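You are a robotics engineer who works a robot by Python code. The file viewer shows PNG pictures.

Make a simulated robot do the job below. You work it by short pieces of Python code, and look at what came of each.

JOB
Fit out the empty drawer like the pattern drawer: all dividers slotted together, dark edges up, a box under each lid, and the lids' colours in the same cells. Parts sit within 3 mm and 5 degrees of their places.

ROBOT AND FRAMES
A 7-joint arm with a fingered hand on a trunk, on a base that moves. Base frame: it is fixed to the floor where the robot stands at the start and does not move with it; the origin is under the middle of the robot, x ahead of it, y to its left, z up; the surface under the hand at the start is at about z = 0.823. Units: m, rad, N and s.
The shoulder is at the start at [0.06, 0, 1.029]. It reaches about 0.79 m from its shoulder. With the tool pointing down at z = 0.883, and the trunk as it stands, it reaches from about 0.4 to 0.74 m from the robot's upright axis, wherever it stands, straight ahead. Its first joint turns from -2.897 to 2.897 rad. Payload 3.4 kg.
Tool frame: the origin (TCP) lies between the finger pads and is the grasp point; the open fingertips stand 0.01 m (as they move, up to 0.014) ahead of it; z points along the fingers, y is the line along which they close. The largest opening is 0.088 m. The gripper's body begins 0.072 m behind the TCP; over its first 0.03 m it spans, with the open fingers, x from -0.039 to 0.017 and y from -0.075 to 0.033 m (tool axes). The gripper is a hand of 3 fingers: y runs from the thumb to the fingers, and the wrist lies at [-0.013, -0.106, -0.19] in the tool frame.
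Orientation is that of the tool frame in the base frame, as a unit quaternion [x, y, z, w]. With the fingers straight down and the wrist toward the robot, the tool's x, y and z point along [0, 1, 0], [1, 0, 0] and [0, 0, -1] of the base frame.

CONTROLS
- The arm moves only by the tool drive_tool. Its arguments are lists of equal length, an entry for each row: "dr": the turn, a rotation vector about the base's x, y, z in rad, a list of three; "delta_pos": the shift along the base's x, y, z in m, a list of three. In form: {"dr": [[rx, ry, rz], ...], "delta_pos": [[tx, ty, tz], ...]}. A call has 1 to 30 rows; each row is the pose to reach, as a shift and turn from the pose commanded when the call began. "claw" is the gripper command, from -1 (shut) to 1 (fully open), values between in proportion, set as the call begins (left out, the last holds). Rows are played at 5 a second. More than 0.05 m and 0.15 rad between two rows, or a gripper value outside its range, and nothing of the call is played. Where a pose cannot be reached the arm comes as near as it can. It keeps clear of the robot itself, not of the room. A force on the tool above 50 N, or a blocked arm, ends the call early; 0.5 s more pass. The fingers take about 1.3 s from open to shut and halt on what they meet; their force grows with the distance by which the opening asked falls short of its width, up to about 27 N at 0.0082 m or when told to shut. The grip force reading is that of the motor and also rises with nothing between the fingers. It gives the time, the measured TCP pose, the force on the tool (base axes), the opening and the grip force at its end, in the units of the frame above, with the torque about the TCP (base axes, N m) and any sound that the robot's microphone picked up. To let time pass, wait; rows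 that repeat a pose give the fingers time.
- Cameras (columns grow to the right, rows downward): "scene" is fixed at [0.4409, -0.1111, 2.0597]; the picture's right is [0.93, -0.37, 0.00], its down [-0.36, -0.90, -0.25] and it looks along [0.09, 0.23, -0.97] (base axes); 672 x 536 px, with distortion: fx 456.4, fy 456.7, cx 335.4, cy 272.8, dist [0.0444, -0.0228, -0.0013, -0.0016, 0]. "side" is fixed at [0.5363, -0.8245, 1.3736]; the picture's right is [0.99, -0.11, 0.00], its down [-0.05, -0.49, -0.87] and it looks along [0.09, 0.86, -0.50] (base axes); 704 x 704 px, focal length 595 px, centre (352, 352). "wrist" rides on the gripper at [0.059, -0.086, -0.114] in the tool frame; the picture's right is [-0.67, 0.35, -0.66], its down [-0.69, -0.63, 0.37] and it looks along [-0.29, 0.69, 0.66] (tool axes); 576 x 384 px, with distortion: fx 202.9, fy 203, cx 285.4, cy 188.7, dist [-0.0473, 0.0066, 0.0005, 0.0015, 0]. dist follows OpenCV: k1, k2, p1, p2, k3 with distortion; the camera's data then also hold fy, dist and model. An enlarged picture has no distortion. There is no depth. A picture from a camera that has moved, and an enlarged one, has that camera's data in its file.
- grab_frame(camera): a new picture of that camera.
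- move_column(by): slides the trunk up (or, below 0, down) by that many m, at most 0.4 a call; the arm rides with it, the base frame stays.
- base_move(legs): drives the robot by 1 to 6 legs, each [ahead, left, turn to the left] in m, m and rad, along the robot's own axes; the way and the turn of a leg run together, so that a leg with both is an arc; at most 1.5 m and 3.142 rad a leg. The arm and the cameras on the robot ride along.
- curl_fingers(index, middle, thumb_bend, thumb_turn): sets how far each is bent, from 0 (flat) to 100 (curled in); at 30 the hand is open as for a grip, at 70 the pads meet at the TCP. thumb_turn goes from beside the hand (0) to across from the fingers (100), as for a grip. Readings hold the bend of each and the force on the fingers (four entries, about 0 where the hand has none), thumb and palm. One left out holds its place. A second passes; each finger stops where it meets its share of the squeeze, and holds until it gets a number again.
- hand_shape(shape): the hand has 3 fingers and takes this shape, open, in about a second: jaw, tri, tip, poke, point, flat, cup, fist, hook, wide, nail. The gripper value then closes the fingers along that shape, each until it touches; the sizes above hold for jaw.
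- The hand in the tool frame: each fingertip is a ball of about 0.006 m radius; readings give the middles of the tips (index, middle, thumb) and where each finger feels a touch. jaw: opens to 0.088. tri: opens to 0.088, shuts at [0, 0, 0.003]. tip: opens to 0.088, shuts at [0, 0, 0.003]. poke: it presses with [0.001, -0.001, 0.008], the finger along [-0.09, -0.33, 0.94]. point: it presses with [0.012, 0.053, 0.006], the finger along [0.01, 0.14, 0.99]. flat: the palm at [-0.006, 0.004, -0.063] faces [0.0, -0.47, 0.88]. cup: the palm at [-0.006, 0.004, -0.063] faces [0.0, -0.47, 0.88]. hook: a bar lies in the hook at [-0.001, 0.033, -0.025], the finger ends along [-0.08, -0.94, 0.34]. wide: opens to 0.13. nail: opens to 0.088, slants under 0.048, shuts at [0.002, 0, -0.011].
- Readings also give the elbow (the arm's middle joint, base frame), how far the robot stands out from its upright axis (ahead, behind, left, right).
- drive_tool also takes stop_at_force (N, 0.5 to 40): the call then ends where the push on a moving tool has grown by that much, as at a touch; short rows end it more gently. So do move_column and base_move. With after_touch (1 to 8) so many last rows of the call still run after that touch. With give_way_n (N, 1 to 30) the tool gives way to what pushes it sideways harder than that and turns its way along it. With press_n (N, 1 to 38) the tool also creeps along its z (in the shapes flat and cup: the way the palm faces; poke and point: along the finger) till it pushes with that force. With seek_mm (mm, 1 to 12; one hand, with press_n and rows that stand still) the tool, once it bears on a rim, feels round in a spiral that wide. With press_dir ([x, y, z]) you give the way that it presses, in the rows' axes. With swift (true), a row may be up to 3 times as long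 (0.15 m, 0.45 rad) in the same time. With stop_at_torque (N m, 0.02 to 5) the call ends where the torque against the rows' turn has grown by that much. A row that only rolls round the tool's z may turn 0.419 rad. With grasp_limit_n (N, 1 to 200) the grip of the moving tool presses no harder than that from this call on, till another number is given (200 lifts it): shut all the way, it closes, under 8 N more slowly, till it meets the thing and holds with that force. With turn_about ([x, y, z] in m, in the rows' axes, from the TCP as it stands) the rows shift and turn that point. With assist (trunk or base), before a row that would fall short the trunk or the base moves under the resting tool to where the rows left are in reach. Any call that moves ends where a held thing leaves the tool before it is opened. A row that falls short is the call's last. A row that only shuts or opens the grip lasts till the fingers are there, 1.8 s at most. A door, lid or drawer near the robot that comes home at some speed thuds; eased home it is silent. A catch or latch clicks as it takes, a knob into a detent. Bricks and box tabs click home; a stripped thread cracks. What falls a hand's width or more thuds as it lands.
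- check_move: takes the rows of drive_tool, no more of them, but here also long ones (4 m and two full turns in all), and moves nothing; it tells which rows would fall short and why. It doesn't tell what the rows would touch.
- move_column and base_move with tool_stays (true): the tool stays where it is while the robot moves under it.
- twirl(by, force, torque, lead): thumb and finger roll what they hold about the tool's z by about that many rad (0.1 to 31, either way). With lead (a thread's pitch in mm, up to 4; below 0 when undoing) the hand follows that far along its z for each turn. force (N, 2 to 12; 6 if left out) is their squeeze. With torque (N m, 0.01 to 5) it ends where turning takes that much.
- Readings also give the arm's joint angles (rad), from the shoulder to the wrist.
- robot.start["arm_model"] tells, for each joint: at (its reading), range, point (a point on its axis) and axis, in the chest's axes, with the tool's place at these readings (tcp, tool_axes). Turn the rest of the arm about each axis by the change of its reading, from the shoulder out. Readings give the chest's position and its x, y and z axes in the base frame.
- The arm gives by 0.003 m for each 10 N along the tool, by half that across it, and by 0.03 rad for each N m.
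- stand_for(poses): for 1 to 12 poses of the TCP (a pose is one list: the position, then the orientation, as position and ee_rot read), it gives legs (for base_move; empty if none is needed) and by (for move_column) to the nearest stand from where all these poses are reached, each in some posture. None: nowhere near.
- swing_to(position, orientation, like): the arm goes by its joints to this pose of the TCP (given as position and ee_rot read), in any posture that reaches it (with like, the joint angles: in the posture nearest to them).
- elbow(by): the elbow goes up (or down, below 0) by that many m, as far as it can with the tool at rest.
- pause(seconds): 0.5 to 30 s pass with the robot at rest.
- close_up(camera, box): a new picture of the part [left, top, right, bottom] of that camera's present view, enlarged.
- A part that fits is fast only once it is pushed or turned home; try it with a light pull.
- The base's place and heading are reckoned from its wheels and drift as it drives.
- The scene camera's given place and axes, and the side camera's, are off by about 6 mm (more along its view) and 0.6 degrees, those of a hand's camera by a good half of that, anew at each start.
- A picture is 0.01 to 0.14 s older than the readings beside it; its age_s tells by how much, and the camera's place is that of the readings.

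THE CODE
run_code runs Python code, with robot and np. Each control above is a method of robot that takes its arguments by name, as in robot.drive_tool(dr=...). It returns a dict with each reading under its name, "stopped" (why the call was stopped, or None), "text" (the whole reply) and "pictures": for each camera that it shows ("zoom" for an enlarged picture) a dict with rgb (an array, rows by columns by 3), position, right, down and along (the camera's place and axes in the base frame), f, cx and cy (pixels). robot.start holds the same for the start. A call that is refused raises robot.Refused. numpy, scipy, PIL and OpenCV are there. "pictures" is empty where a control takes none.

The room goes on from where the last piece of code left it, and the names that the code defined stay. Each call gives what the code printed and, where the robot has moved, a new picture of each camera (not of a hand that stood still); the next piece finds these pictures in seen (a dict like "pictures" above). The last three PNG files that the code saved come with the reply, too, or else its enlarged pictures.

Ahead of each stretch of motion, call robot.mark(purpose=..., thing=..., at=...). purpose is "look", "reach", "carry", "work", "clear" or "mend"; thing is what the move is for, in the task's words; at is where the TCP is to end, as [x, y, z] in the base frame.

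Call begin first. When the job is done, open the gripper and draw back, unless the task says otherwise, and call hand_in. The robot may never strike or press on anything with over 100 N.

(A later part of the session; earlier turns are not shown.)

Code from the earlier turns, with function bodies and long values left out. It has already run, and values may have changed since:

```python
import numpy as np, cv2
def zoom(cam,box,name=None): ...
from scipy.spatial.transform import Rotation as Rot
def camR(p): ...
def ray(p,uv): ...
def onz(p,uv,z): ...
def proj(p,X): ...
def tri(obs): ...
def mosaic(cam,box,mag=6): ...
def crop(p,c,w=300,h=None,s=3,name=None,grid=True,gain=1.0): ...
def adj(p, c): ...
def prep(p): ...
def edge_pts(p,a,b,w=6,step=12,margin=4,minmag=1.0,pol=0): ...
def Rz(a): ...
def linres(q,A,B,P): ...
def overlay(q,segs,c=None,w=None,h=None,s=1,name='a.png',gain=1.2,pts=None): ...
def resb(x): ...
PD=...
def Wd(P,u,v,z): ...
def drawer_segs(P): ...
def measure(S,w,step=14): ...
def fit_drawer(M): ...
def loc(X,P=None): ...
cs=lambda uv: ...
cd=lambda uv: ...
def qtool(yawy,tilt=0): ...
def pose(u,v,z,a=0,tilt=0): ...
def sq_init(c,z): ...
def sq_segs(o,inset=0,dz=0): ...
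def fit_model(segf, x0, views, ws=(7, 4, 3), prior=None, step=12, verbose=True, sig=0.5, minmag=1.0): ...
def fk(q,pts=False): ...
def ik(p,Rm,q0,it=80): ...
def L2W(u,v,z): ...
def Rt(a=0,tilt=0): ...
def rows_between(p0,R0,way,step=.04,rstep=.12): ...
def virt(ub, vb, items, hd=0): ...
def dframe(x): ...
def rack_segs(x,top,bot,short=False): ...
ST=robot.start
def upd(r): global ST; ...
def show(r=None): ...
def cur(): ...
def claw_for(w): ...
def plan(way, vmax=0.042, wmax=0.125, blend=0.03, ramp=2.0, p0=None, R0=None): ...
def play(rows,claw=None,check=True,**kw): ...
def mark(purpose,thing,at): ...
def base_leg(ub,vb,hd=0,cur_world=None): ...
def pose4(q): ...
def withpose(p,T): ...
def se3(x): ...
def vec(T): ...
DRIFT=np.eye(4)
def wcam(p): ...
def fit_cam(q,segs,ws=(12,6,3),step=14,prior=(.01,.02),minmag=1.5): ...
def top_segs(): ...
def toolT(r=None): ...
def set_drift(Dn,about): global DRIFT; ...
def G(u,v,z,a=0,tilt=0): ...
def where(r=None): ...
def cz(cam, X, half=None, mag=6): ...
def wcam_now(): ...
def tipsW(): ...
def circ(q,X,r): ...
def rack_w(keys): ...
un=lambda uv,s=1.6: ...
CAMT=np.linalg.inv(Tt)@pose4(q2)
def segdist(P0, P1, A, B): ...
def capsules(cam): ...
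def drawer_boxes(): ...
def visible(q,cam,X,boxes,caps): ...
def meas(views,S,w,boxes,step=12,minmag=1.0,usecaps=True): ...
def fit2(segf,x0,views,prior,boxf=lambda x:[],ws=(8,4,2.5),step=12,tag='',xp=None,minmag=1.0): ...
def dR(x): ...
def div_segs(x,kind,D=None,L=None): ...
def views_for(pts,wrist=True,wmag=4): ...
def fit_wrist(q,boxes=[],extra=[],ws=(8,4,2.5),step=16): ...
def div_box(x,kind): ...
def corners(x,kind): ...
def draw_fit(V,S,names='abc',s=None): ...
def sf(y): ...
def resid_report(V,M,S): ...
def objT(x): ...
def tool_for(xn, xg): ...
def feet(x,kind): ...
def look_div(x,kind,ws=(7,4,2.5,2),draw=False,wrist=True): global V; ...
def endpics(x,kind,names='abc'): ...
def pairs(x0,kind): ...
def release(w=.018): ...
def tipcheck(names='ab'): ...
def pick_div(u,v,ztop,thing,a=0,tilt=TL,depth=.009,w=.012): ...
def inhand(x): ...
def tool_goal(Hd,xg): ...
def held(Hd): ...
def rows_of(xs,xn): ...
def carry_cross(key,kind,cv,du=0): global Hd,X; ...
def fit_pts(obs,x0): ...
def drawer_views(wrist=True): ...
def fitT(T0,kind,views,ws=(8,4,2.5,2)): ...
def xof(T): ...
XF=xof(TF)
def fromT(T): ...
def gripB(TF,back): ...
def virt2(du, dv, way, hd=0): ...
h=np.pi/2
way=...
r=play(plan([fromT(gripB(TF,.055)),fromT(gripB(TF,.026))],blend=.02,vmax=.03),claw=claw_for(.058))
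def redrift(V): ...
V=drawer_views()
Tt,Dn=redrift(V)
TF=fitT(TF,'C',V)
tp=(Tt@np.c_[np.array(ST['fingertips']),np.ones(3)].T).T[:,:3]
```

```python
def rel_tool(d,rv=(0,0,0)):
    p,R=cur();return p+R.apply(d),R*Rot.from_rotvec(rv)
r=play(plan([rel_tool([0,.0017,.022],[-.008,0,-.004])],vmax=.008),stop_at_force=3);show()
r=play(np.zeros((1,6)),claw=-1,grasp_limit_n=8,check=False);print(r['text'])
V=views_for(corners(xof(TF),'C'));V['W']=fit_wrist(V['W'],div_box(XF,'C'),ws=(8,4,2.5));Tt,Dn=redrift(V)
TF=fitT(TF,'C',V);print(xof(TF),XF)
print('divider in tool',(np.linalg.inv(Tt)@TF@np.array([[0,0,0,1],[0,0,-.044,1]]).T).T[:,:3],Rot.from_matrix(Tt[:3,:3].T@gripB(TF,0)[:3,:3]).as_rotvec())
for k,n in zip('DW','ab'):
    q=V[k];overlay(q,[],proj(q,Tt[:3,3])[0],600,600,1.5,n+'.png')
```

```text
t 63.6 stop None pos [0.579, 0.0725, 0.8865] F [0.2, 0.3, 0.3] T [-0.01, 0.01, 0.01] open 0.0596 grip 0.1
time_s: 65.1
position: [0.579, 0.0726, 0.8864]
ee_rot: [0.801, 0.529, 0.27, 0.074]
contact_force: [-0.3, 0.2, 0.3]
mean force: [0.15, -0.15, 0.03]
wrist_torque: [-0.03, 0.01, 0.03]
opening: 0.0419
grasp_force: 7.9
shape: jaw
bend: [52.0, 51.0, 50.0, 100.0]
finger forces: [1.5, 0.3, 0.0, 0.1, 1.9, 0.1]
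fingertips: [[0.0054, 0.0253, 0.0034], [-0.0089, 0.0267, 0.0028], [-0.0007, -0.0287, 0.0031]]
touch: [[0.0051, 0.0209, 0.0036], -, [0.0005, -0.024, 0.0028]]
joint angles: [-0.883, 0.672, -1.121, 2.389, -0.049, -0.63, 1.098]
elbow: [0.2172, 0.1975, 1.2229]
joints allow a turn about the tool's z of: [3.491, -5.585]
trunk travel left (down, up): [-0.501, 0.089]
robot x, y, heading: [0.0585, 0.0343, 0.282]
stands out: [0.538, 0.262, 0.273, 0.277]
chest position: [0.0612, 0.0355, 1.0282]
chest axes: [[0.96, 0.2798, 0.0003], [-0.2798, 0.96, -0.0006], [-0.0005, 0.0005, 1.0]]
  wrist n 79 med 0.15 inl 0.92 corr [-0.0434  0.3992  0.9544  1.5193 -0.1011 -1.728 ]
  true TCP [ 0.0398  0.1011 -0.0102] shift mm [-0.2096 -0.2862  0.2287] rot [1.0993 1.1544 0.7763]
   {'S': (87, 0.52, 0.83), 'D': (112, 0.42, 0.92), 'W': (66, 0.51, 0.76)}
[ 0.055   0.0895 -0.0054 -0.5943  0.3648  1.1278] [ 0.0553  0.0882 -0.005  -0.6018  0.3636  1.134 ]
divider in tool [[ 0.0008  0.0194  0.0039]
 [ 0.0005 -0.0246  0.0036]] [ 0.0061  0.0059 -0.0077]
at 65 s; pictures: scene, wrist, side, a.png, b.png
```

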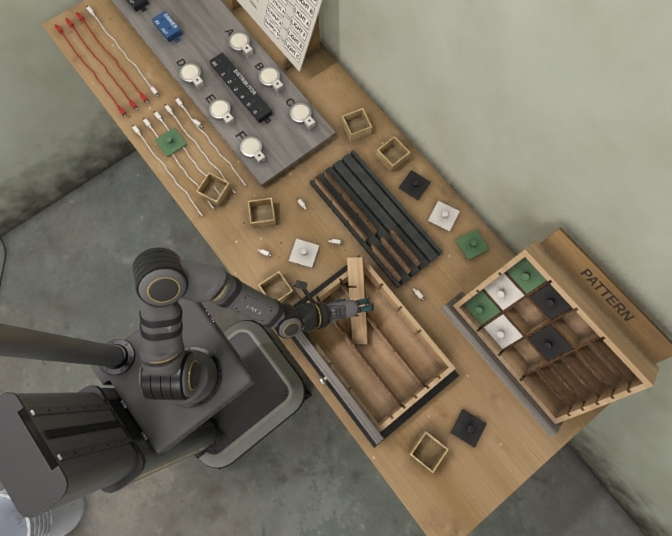

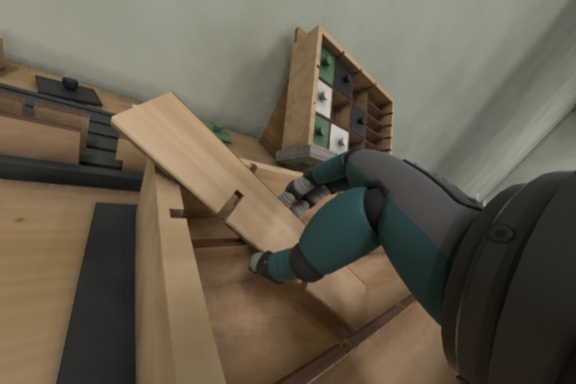

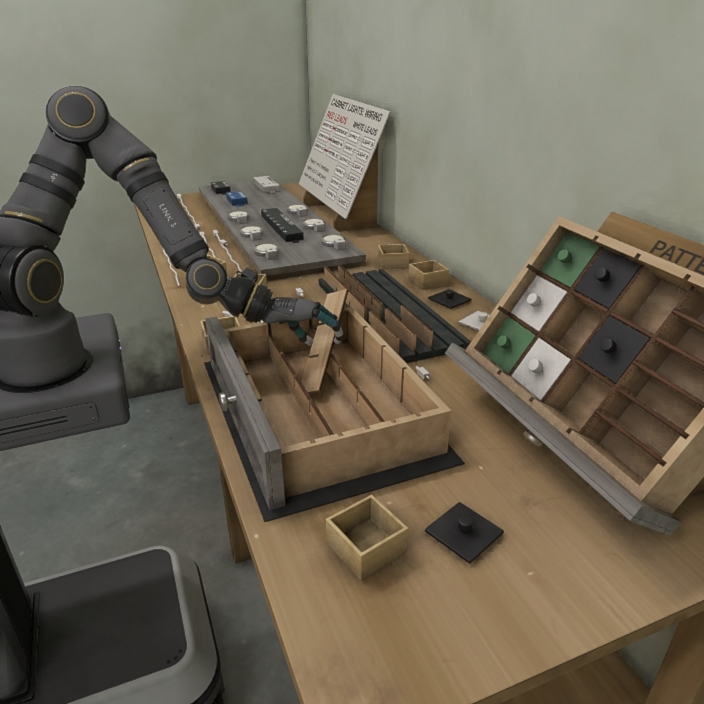

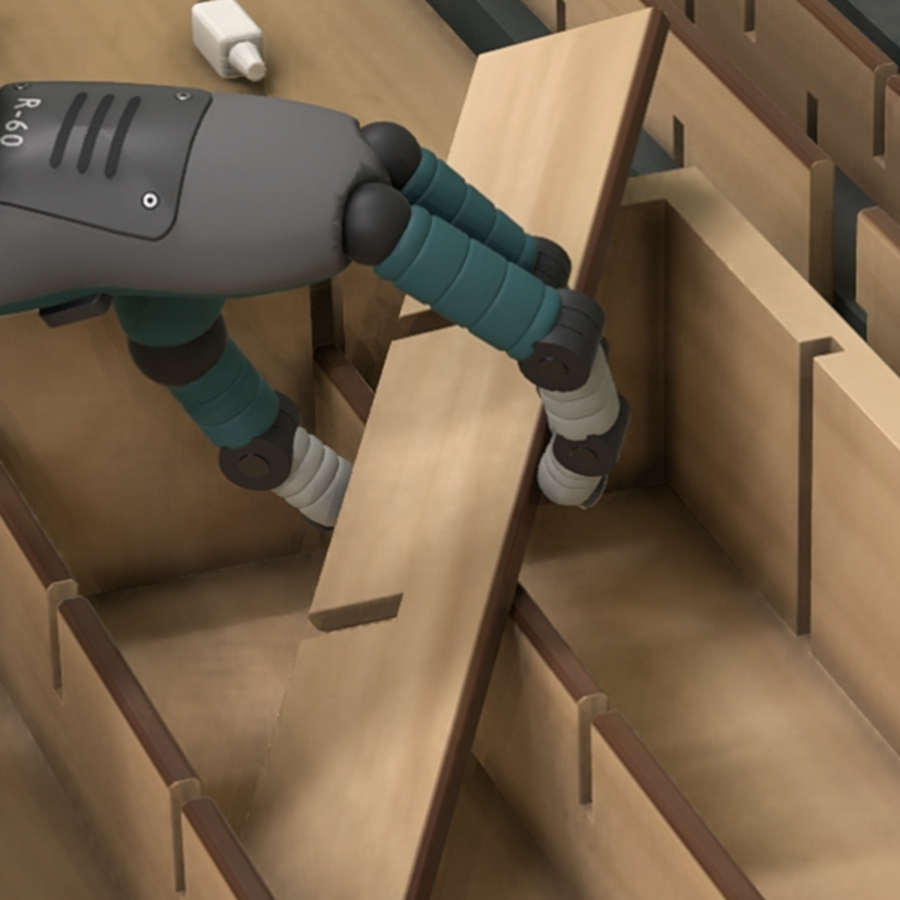

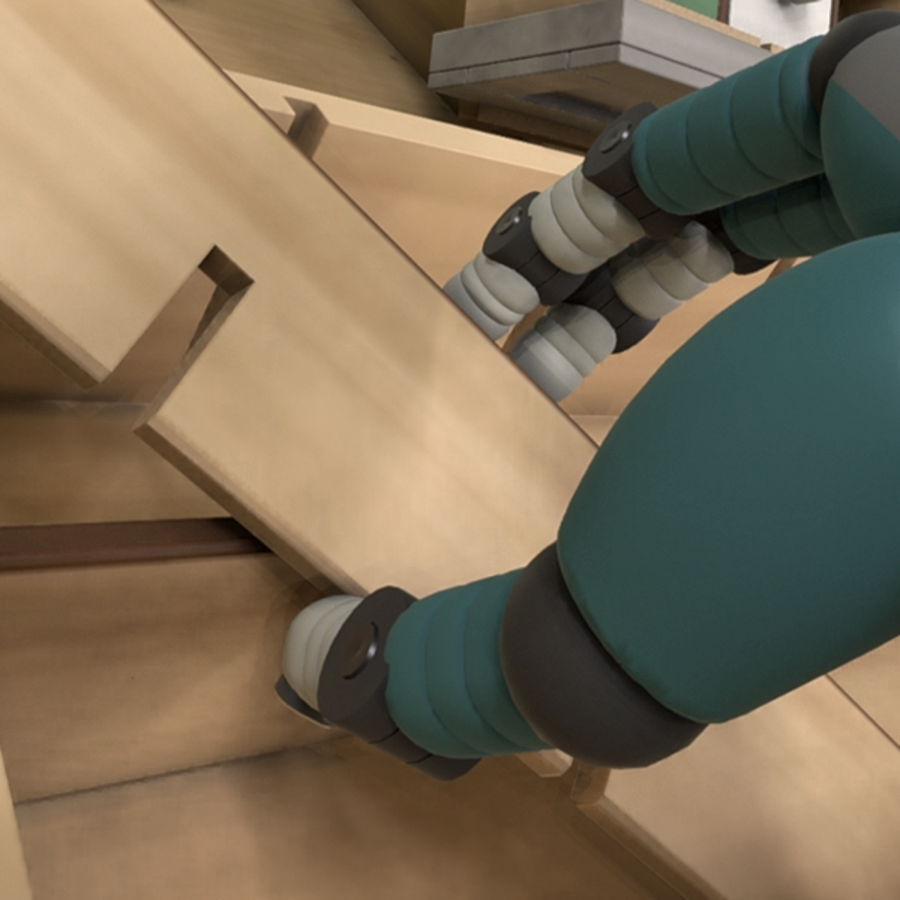

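```python
r=play(np.zeros((2,6)),claw=-1,grasp_limit_n=11,check=False);show();print(ST['fingertips'],ST.get('touch'),ST['finger forces'],ST['bend'])
```

```text
t 65.8 stop None pos [0.579, 0.0726, 0.8863] F [-0.3, 0.5, -0.3] T [-0.05, 0.01, 0.03] open 0.039 grip 10.8
[[0.0044, 0.0245, 0.0035], [-0.0087, 0.0252, 0.0028], [0.0001, -0.0285, 0.0025]] [[0.0049, 0.0207, 0.0029], [-0.0087, 0.0214, 0.0032], [0.0, -0.0236, 0.0035]] [6.6, 3.8, 0.0, 0.0, 10.4, 0.0] [53.0, 53.0, 51.0, 100.0]
at 66 s; pictures: scene, wrist, side
```

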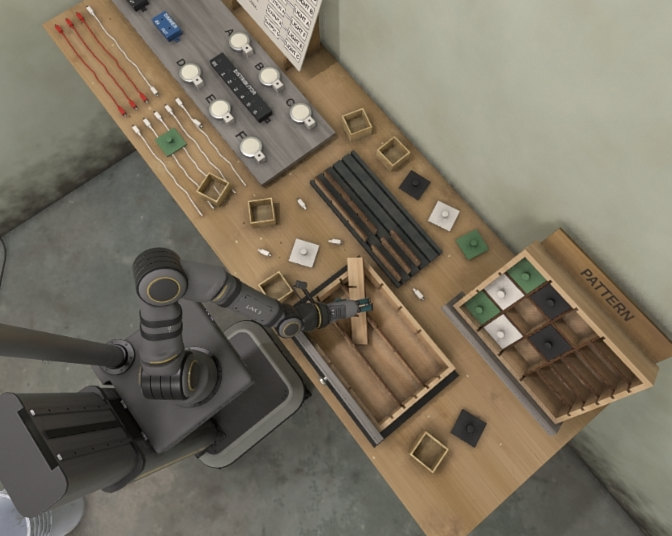

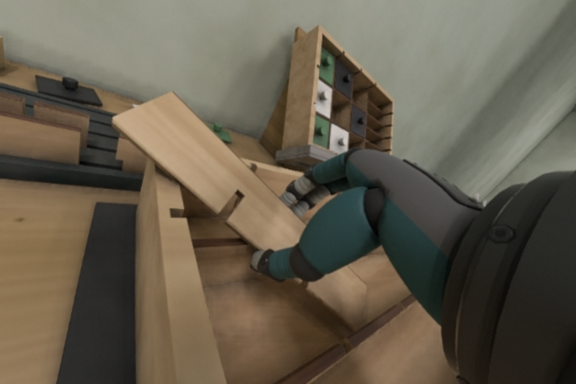

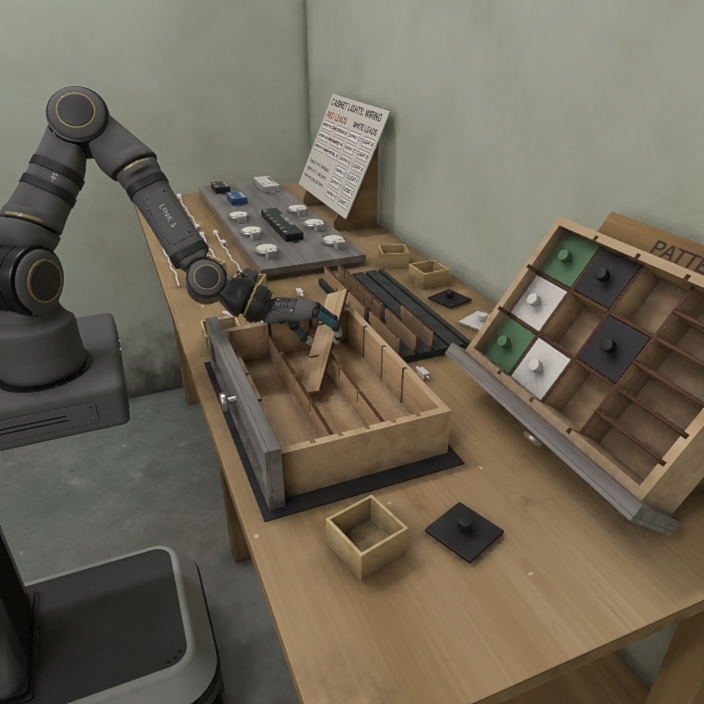

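```python
HB=np.linalg.inv(DRIFT@toolT())@TF
def flatT(u,v,z):
    T=np.eye(4);T[:3,:3]=Rz(PD['yaw'])@np.array([[0,0,-1.],[-1,0,0],[0,1,0]]).T;T[:3,3]=L2W(u,v+.022,z);return T
print(np.linalg.det(flatT(0,0,0)[:3,:3]))
goal=fromT(flatT(0,0,.016)@np.linalg.inv(HB))
p0,R0=cur();Rl=Rz(PD['yaw'])
mid=G(.045,.085,.055,-.3,.1)
rows1=plan([(p0+Rl@[.005,.002,.018],R0),mid,G(.03,.035,.055,.7),(goal[0]+Rl@[.012,0,.025],goal[1]),goal],vmax=.02,wmax=.11,blend=[.01,.03,.03,.012],ramp=3);print(len(rows1))
r=play(rows1);show();print(ST['fingertips'],ST.get('touch'),ST['finger forces'])
TF=DRIFT@toolT()@HB
V=views_for(np.r_[corners(xof(TF),'C')]);V['W']=fit_wrist(V['W'],div_box(xof(TF),'C'),ws=(8,4,2.5));Tt,Dn=redrift(V)
TF=fitT(TF,'C',V,ws=(16,10,6,4,2.5,2))
def flat_report(TF):
    for s in(1,-1): print([np.round(loc((TF@[0,s*.11475,hh,1])[:3])*1000,1).tolist() for hh in(0,-.044)])
flat_report(TF);draw_fit(V,div_segs(xof(TF),'C'),s=.8)
```

```text
1.0
27
t 71.6 stop None pos [0.5688, -0.0355, 0.9157] F [0.2, 0.0, 0.0] T [-0.03, -0.01, -0.01] open 0.0386 grip 10.9
[[0.0044, 0.0245, 0.0035], [-0.0087, 0.0252, 0.0028], [0.0001, -0.0285, 0.0025]] [[0.0049, 0.0203, 0.0034], [-0.0086, 0.0202, 0.0023], [0.0002, -0.024, 0.0029]] [6.6, 3.6, 0.1, 0.0, 10.1, 0.0]
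  wrist n 100 med 0.14 inl 0.93 corr [ 0.2439  0.7166  1.5028 -5.5893  0.9139  4.6962]
  true TCP [0.001  0.0014 0.0203] shift mm [0.9891 0.9596 1.4134] rot [-3.5652  1.976   4.4734]
   {'S': (29, 0.66, 0.66), 'D': (84, 0.66, 0.69), 'W': (66, 0.38, 0.85)}
[[-117.0, 20.6, 13.4], [-116.5, -23.4, 13.3]]
[[112.5, 23.0, 14.3], [113.0, -21.0, 14.1]]
at 72 s; pictures: scene, wrist, side, a.png, b.png, c.png
```

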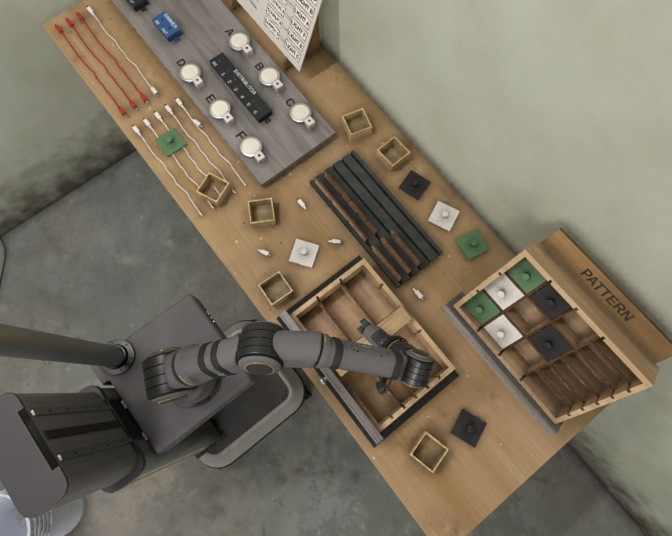

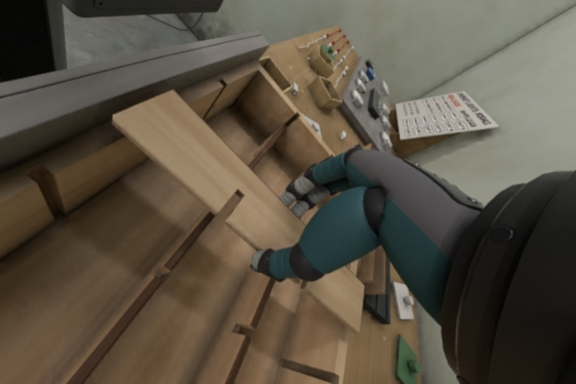

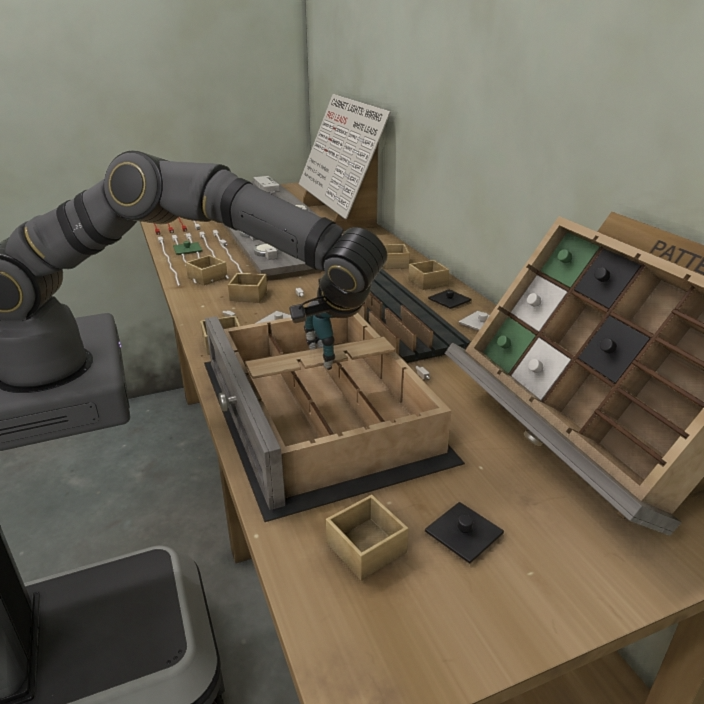

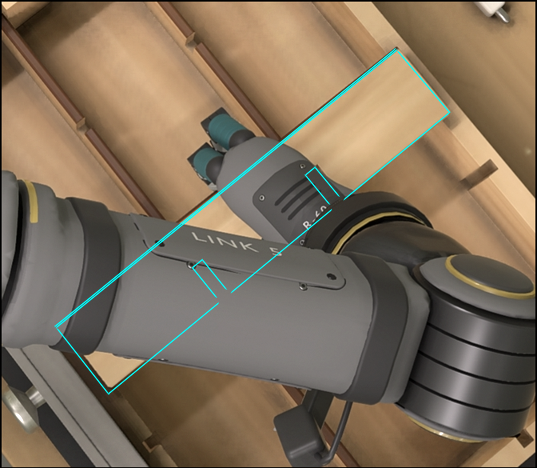

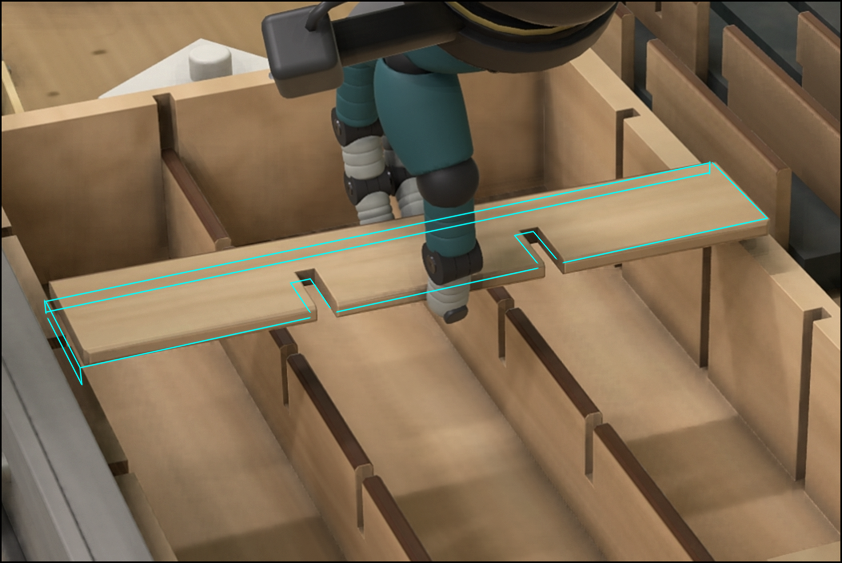

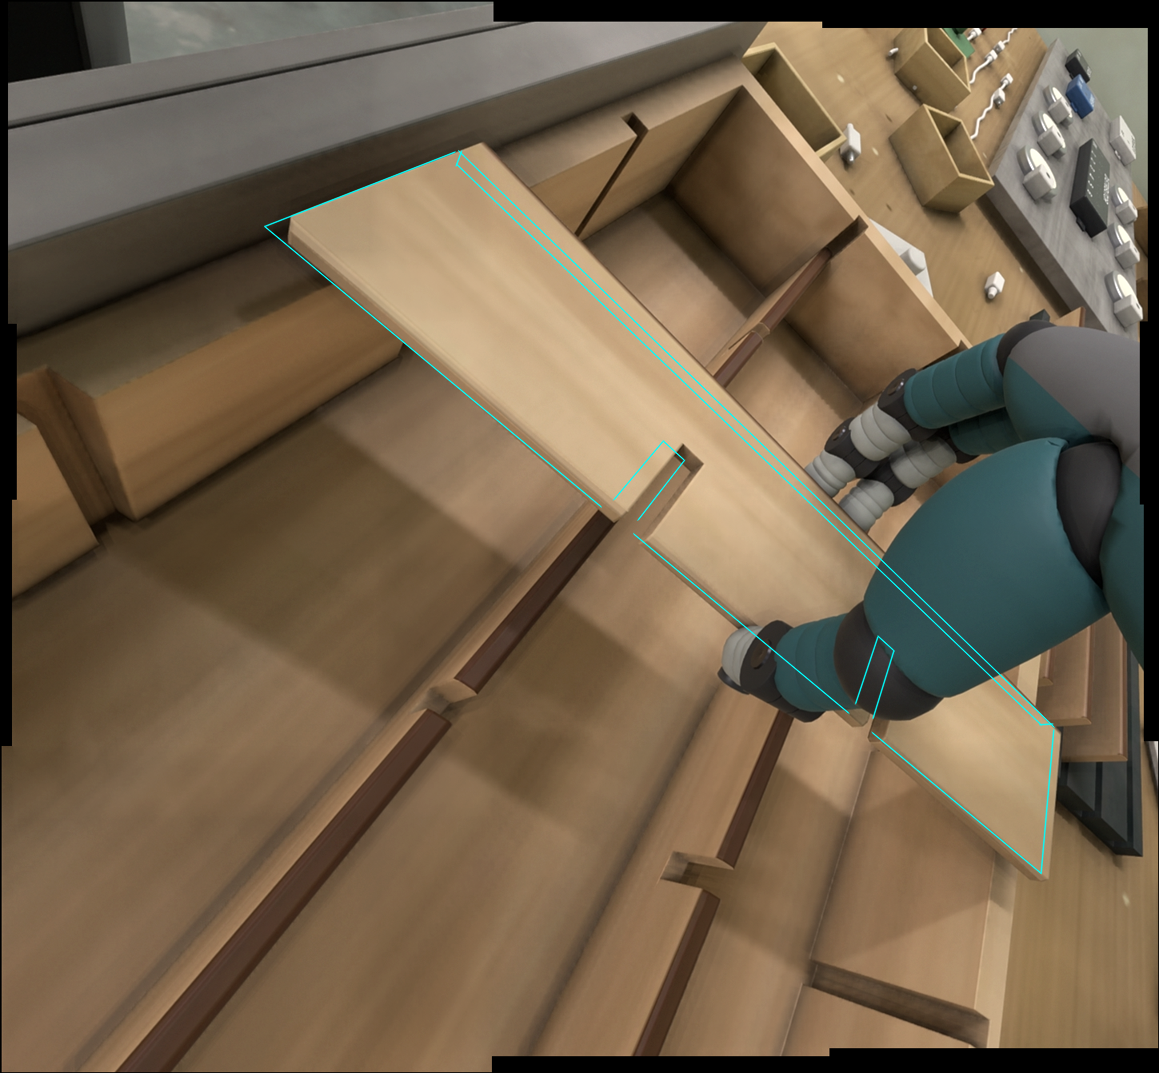

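```python
T0=Tt@HB@se3([0,0,0,0,0,0]);flat_report(T0)
TF=fitT(T0,'C',V,ws=(8,5,3,2));flat_report(TF);resid_report(V,fit2.M,fit2.S);draw_fit(V,div_segs(xof(TF),'C'),s=.9)
```

```text
[[-114.4, 19.9, 17.0], [-114.0, -24.1, 17.3]]
[[115.1, 22.1, 16.4], [115.5, -21.9, 16.8]]
   {'S': (39, 0.72, 0.69), 'D': (146, 0.49, 0.79), 'W': (100, 0.28, 0.87)}
[[-114.9, 21.2, 19.9], [-114.6, -22.8, 17.6]]
[[114.5, 23.2, 14.1], [114.8, -20.7, 11.8]]
S sil1:1.0(12) band13:-0.0(14) bot15:-0.2(7) endv21:1.2(6)
D sil1:0.3(6) endv5:0.0(7) sil14:-0.1(51) bot15:0.4(20) bot16:-1.1(11) bot17:0.3(23) endv18:0.6(7) notch19:-0.6(3) notch20:1.1(2) endv21:0.0(6) notch22:0.0(3) notch23:0.9(3) nceil24:0.5(1) nceil25:0.3(1) endt26:0.6(1) endb27:1.3(1)
W band13:0.2(36) bot16:-0.8(5) bot17:-0.1(41) endv18:-0.9(10) notch23:-0.9(7) endt26:-0.3(1)
at 72 s; pictures: a.png, b.png, c.png
```

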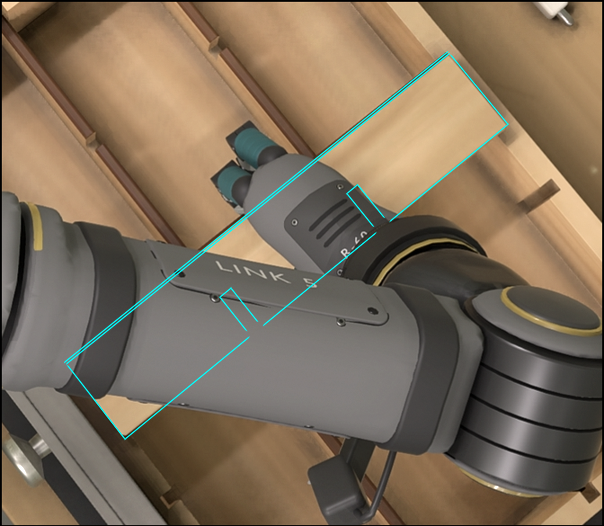

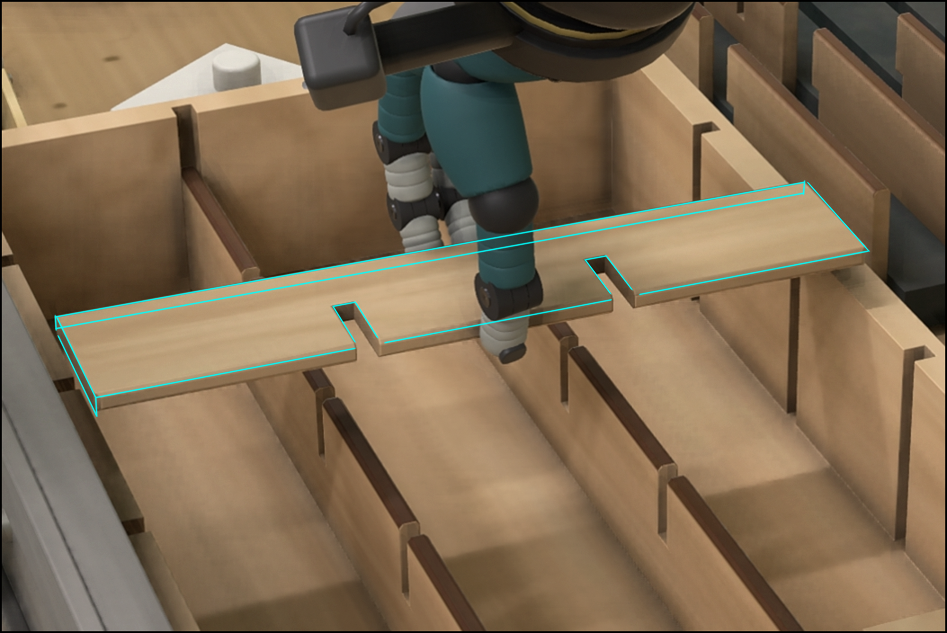

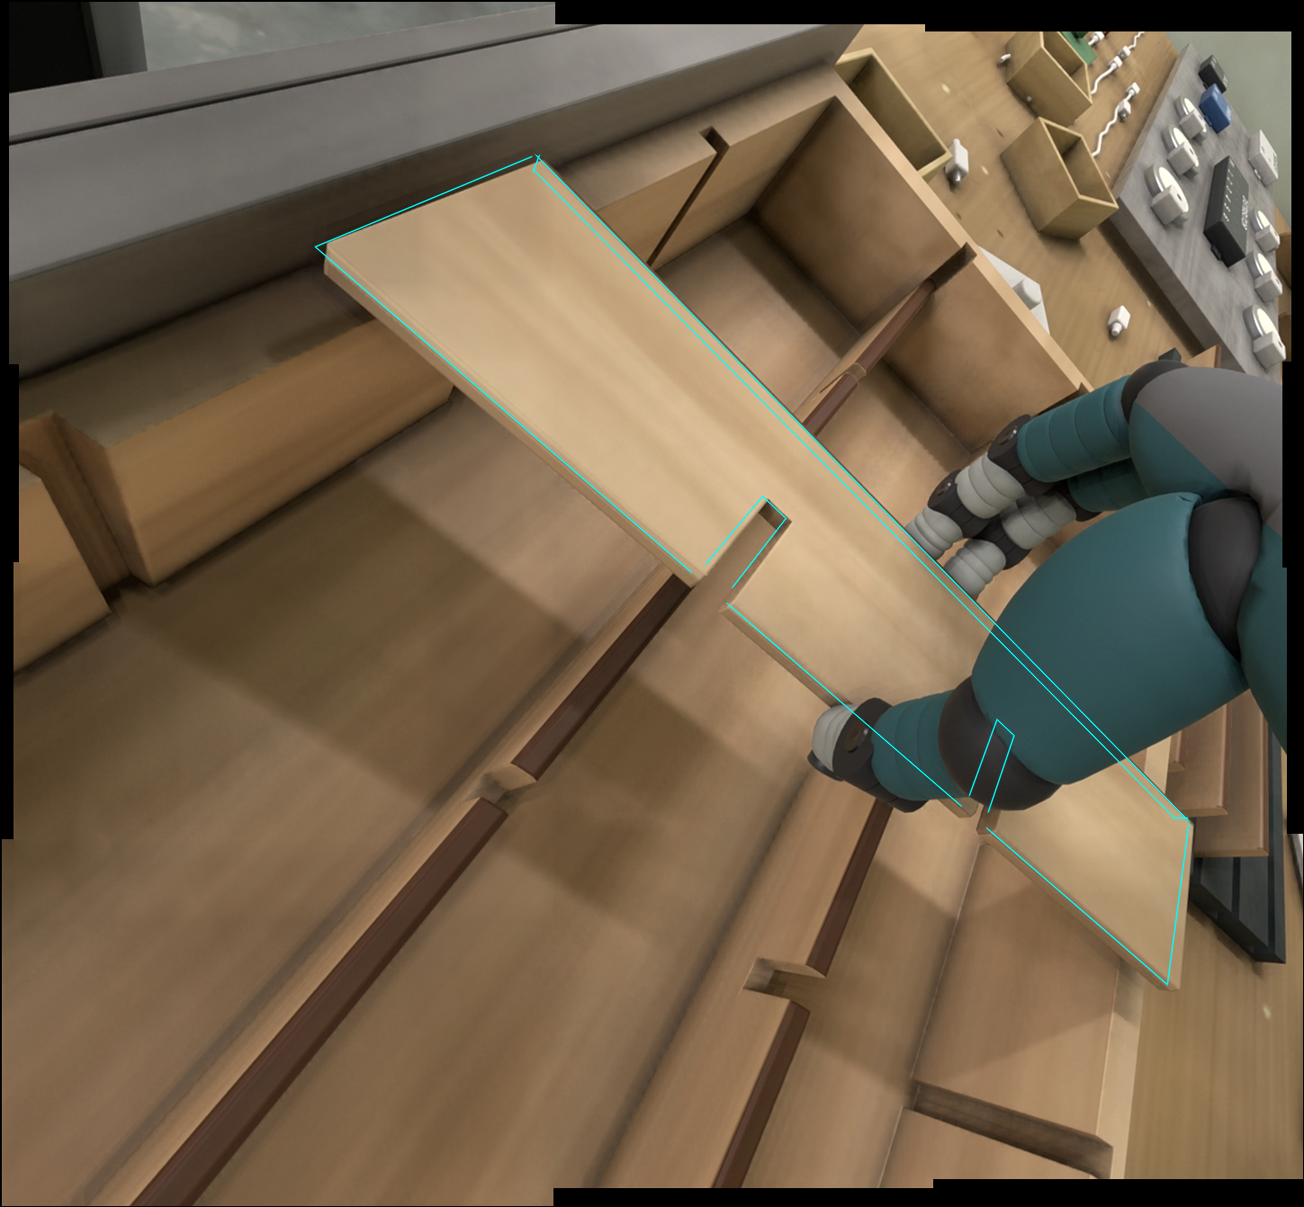

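```python
p0,R0=cur()
r=play(plan([(p0+[0,0,-.0145],R0)],vmax=.003),stop_at_force=2);show();print(where())
r=release(.056);show()
p0,R0=cur()
r=play(plan([(p0+[0,0,.03],R0)],vmax=.02,ramp=1));show()
TH=-(np.pi/2-.05)
rows=plan([G(0,.045,.055,h,-.7),G(0,.052,.03,h,-1.35),G(0,.05,.0035,h,TH),G(0,.038,.0035,h,TH)],vmax=.025,blend=[.03,.02,.008]);print(len(rows))
r=play(rows,claw=claw_for(.02));print(r['text'])
TF=flatT(0,0,.003)
V=views_for(np.r_[corners(xof(TF),'C'),[L2W(0,.06,0)]],wrist=False);V['W']=wcam(mosaic('wrist',[0,0,430,384],mag=3));V['W']=fit_wrist(V['W'],div_box(xof(TF),'C'),ws=(8,4,2.5));Tt,Dn=redrift(V)
TF=fitT(TF,'C',V,ws=(8,5,3,2));flat_report(TF)
print('divider in tool',(np.linalg.inv(Tt)@TF@np.array([[0,0,0,1],[0,0,-.044,1]]).T).T[:,:3])
tp=(Tt@np.c_[np.array(ST['fingertips']),np.ones(3)].T).T[:,:3];print([loc(k) for k in tp])
for k,n in zip('SDW','abc'):
    q=V[k];overlay(q,[s for X_ in tp for s in circ(q,X_,.006)]+[s[:2] for s in div_segs(xof(TF),'C') if s[2](q['position'])],s=1,name=n+'.png')
```

```text
t 73.8 stop stopped in row 7: the force on the tool changed by as much as was asked; the commanded pose now lies on the row's line, as far along as the tool got pos [0.5692, -0.0329, 0.9032] F [1.0, -0.3, 0.5] T [-0.01, 0.0, 0.05] open 0.0391 grip 10.9
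(array([0.0011, 0.0029, 0.0064]), array([-0.004 , -0.0058,  1.5706]))
t 74.9 stop None pos [0.5691, -0.0329, 0.9028] F [-0.2, 0.2, 0.5] T [-0.06, -0.01, -0.02] open 0.0561 grip 0.1
t 76.0 stop None pos [0.5676, -0.034, 0.9309] F [0.4, 0.1, 0.8] T [0.01, 0.03, 0.02] open 0.0564 grip 0.1
15
time_s: 79.4
position: [0.5584, 0.0002, 0.902]
ee_rot: [-0.1, 0.718, -0.682, 0.096]
contact_force: [0.3, -0.2, 0.9]
wrist_torque: [0.01, -0.01, 0.04]
opening: 0.0215
grasp_force: 0.1
shape: jaw
bend: [62.0, 61.0, 60.0, 100.0]
finger forces: [0.0, 0.0, 0.1, 0.0, 0.0, 0.0]
fingertips: [[0.0044, 0.0156, 0.0028], [-0.0101, 0.0163, 0.0032], [0.0001, -0.0168, 0.0019]]
joint angles: [-0.97, 1.384, -1.407, 1.745, -2.543, -0.89, 1.204]
elbow: [0.2323, 0.2857, 1.0728]
joints allow a turn about the tool's z of: [4.538, -1.92]
trunk travel left (down, up): [-0.501, 0.089]
robot x, y, heading: [0.0585, 0.0343, 0.282]
stands out: [0.531, 0.262, 0.273, 0.277]
chest position: [0.0603, 0.0361, 1.028]
chest axes: [[0.96, 0.2799, 0.0001], [-0.2799, 0.96, -0.0008], [-0.0003, 0.0008, 1.0]]
  wrist n 181 med 0.18 inl 0.99 corr [-0.9171 -2.3756 -0.5722  1.2096  2.074  -0.741 ]
  true TCP [-0.0007  0.0381  0.0042] shift mm [-0.6584  0.435  -0.9731] rot [1.9752 0.531  2.0509]
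   {'S': (125, 0.66, 0.73), 'D': (143, 0.34, 0.78), 'W': (82, 0.59, 0.73)}
[[-114.9, 22.9, 2.8], [-115.0, -21.1, 1.7]]
[[114.6, 22.3, 3.7], [114.5, -21.6, 2.6]]
divider in tool [[-0.0006  0.0001  0.0155]
 [-0.0006 -0.0011  0.0595]]
[array([-0.0051,  0.0362, -0.0116]), array([ 0.0094,  0.0357, -0.0122]), array([-0.0008,  0.0353,  0.0209])]
at 79 s; pictures: scene, wrist, side, a.png, b.png, c.png
```

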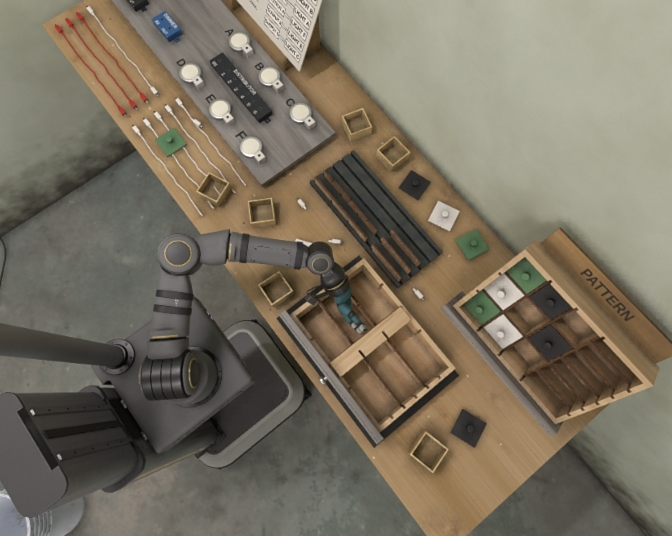

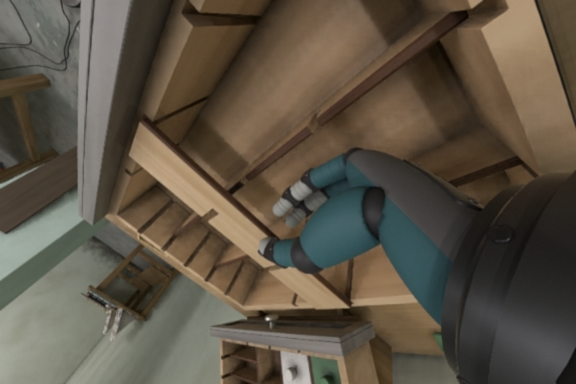

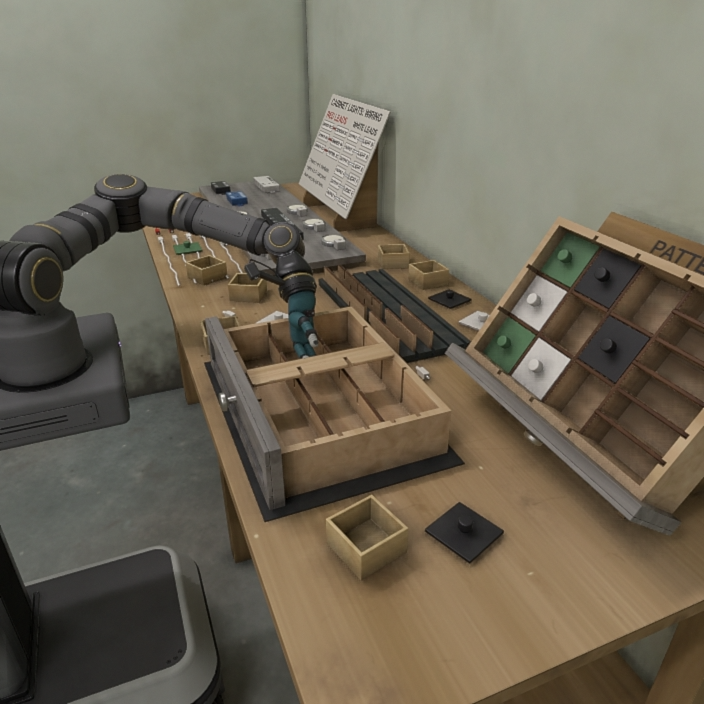

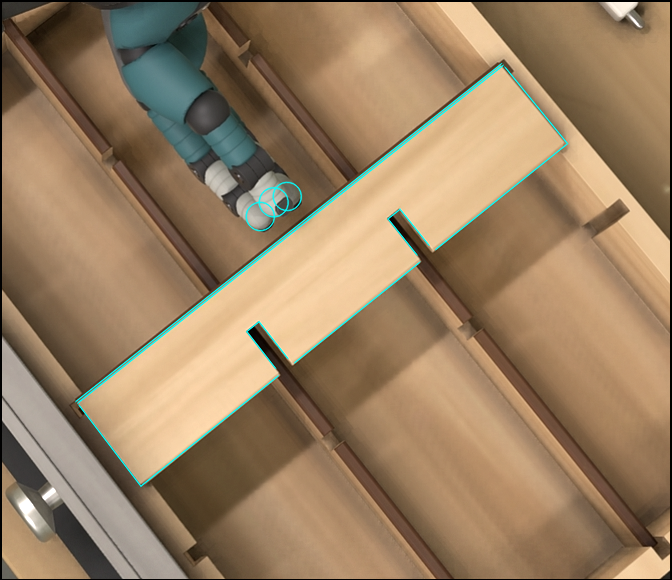

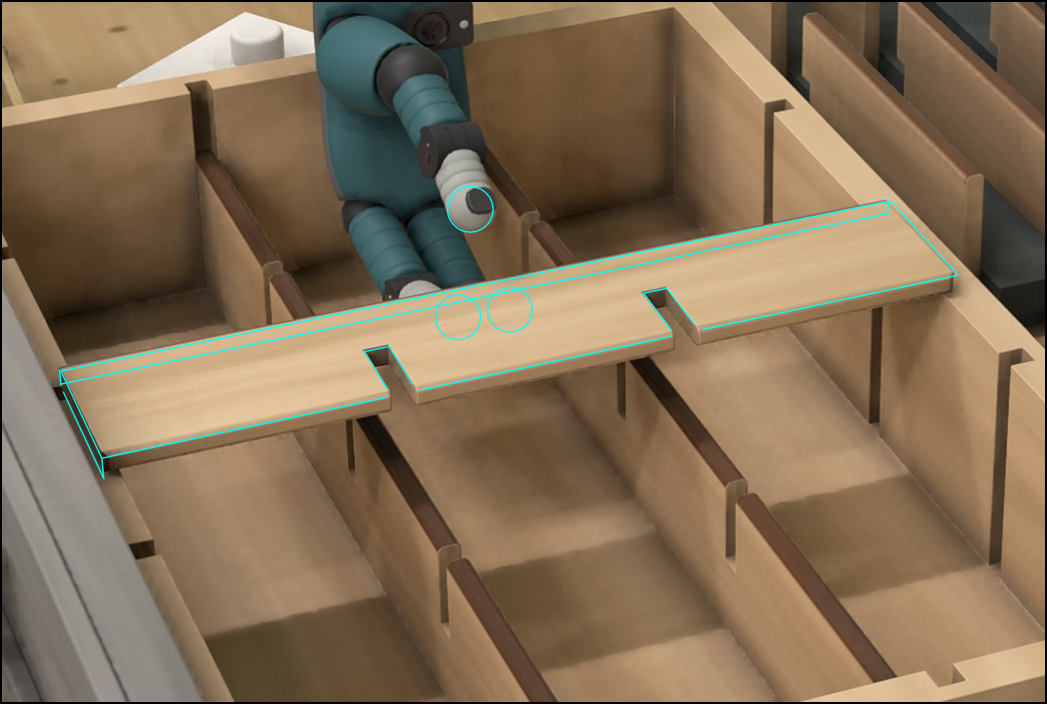

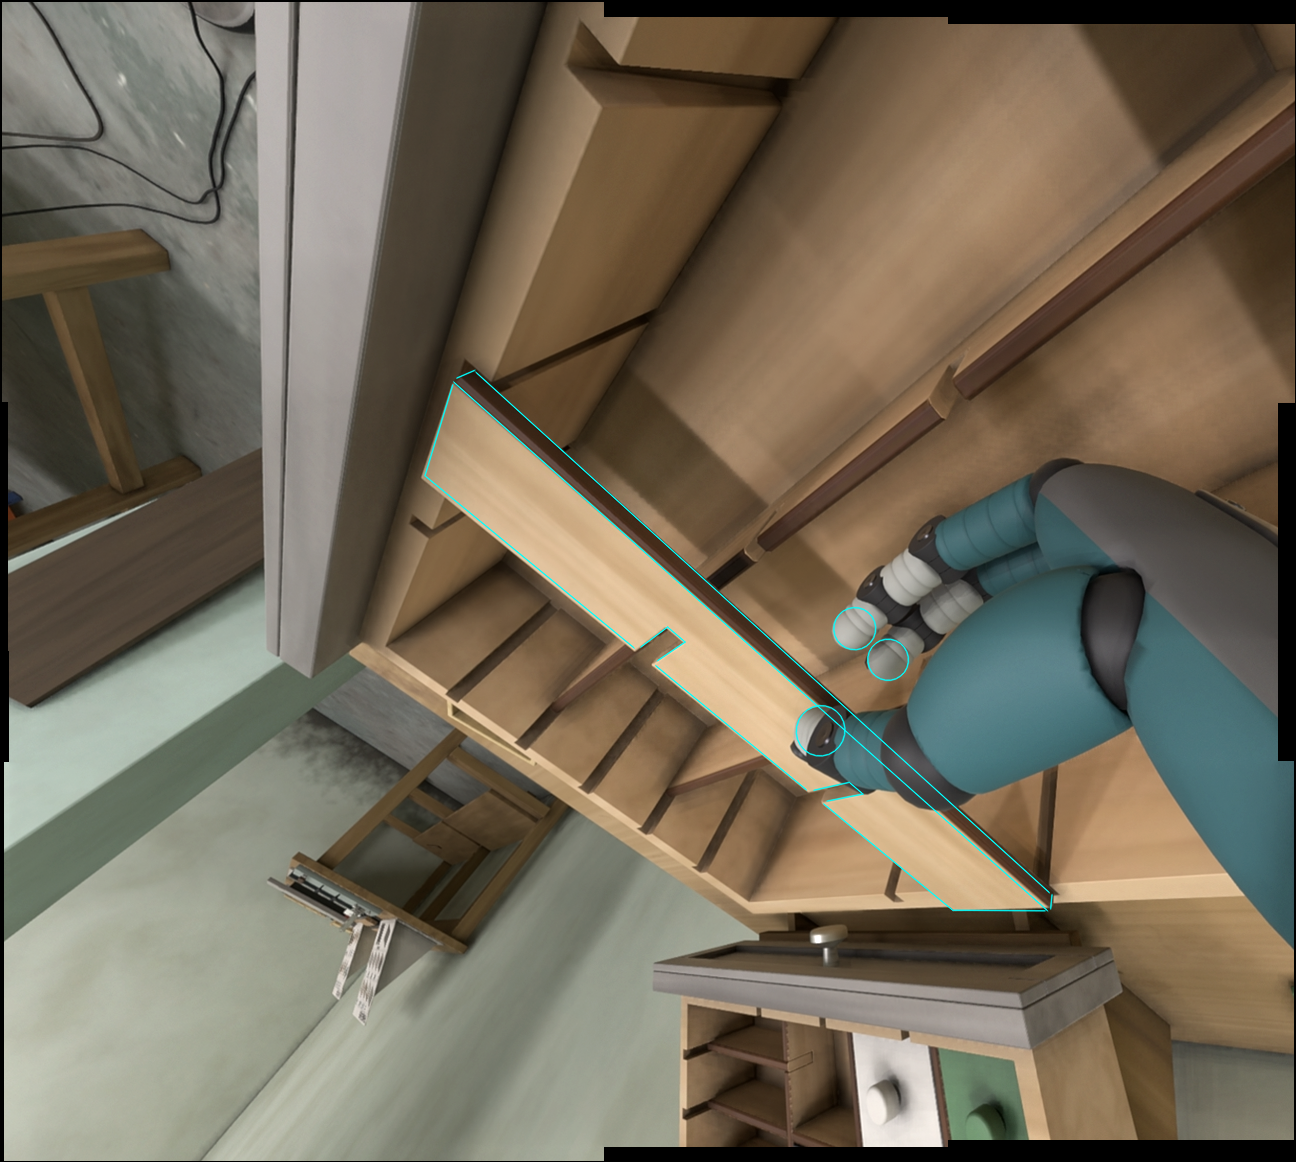

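```python
p0,R0=cur();Rl=Rz(PD['yaw'])
r=play(plan([(p0+Rl@[.0006,-.0247,-.001],R0)],vmax=.01),stop_at_force=3);show()
r=play(np.zeros((3,6)),claw=-1,grasp_limit_n=11,check=False)
def fingers(): print('  tips',ST['fingertips'],'touch',ST.get('touch'),'forces',ST['finger forces'],'bend',ST['bend'])
show();fingers()
```

```text
t 81.0 stop None pos [0.5659, -0.0225, 0.9003] F [0.0, -0.7, -0.8] T [-0.01, 0.03, 0.01] open 0.0215 grip 0.0
t 82.8 stop None pos [0.5658, -0.0226, 0.9003] F [0.1, -0.4, -0.2] T [-0.02, 0.0, -0.01] open 0.0015 grip 11.1
  tips [[0.0056, 0.0065, 0.003], [-0.0086, 0.006, 0.0037], [0.0003, -0.008, 0.0023]] touch [[0.0056, 0.0015, 0.0028], [-0.0101, 0.0019, 0.0028], [0.0005, -0.0046, 0.0017]] forces [5.4, 4.9, 0.1, 0.0, 10.1, 0.0] bend [70.0, 70.0, 69.0, 100.0]
at 83 s; pictures: scene, wrist, side
```

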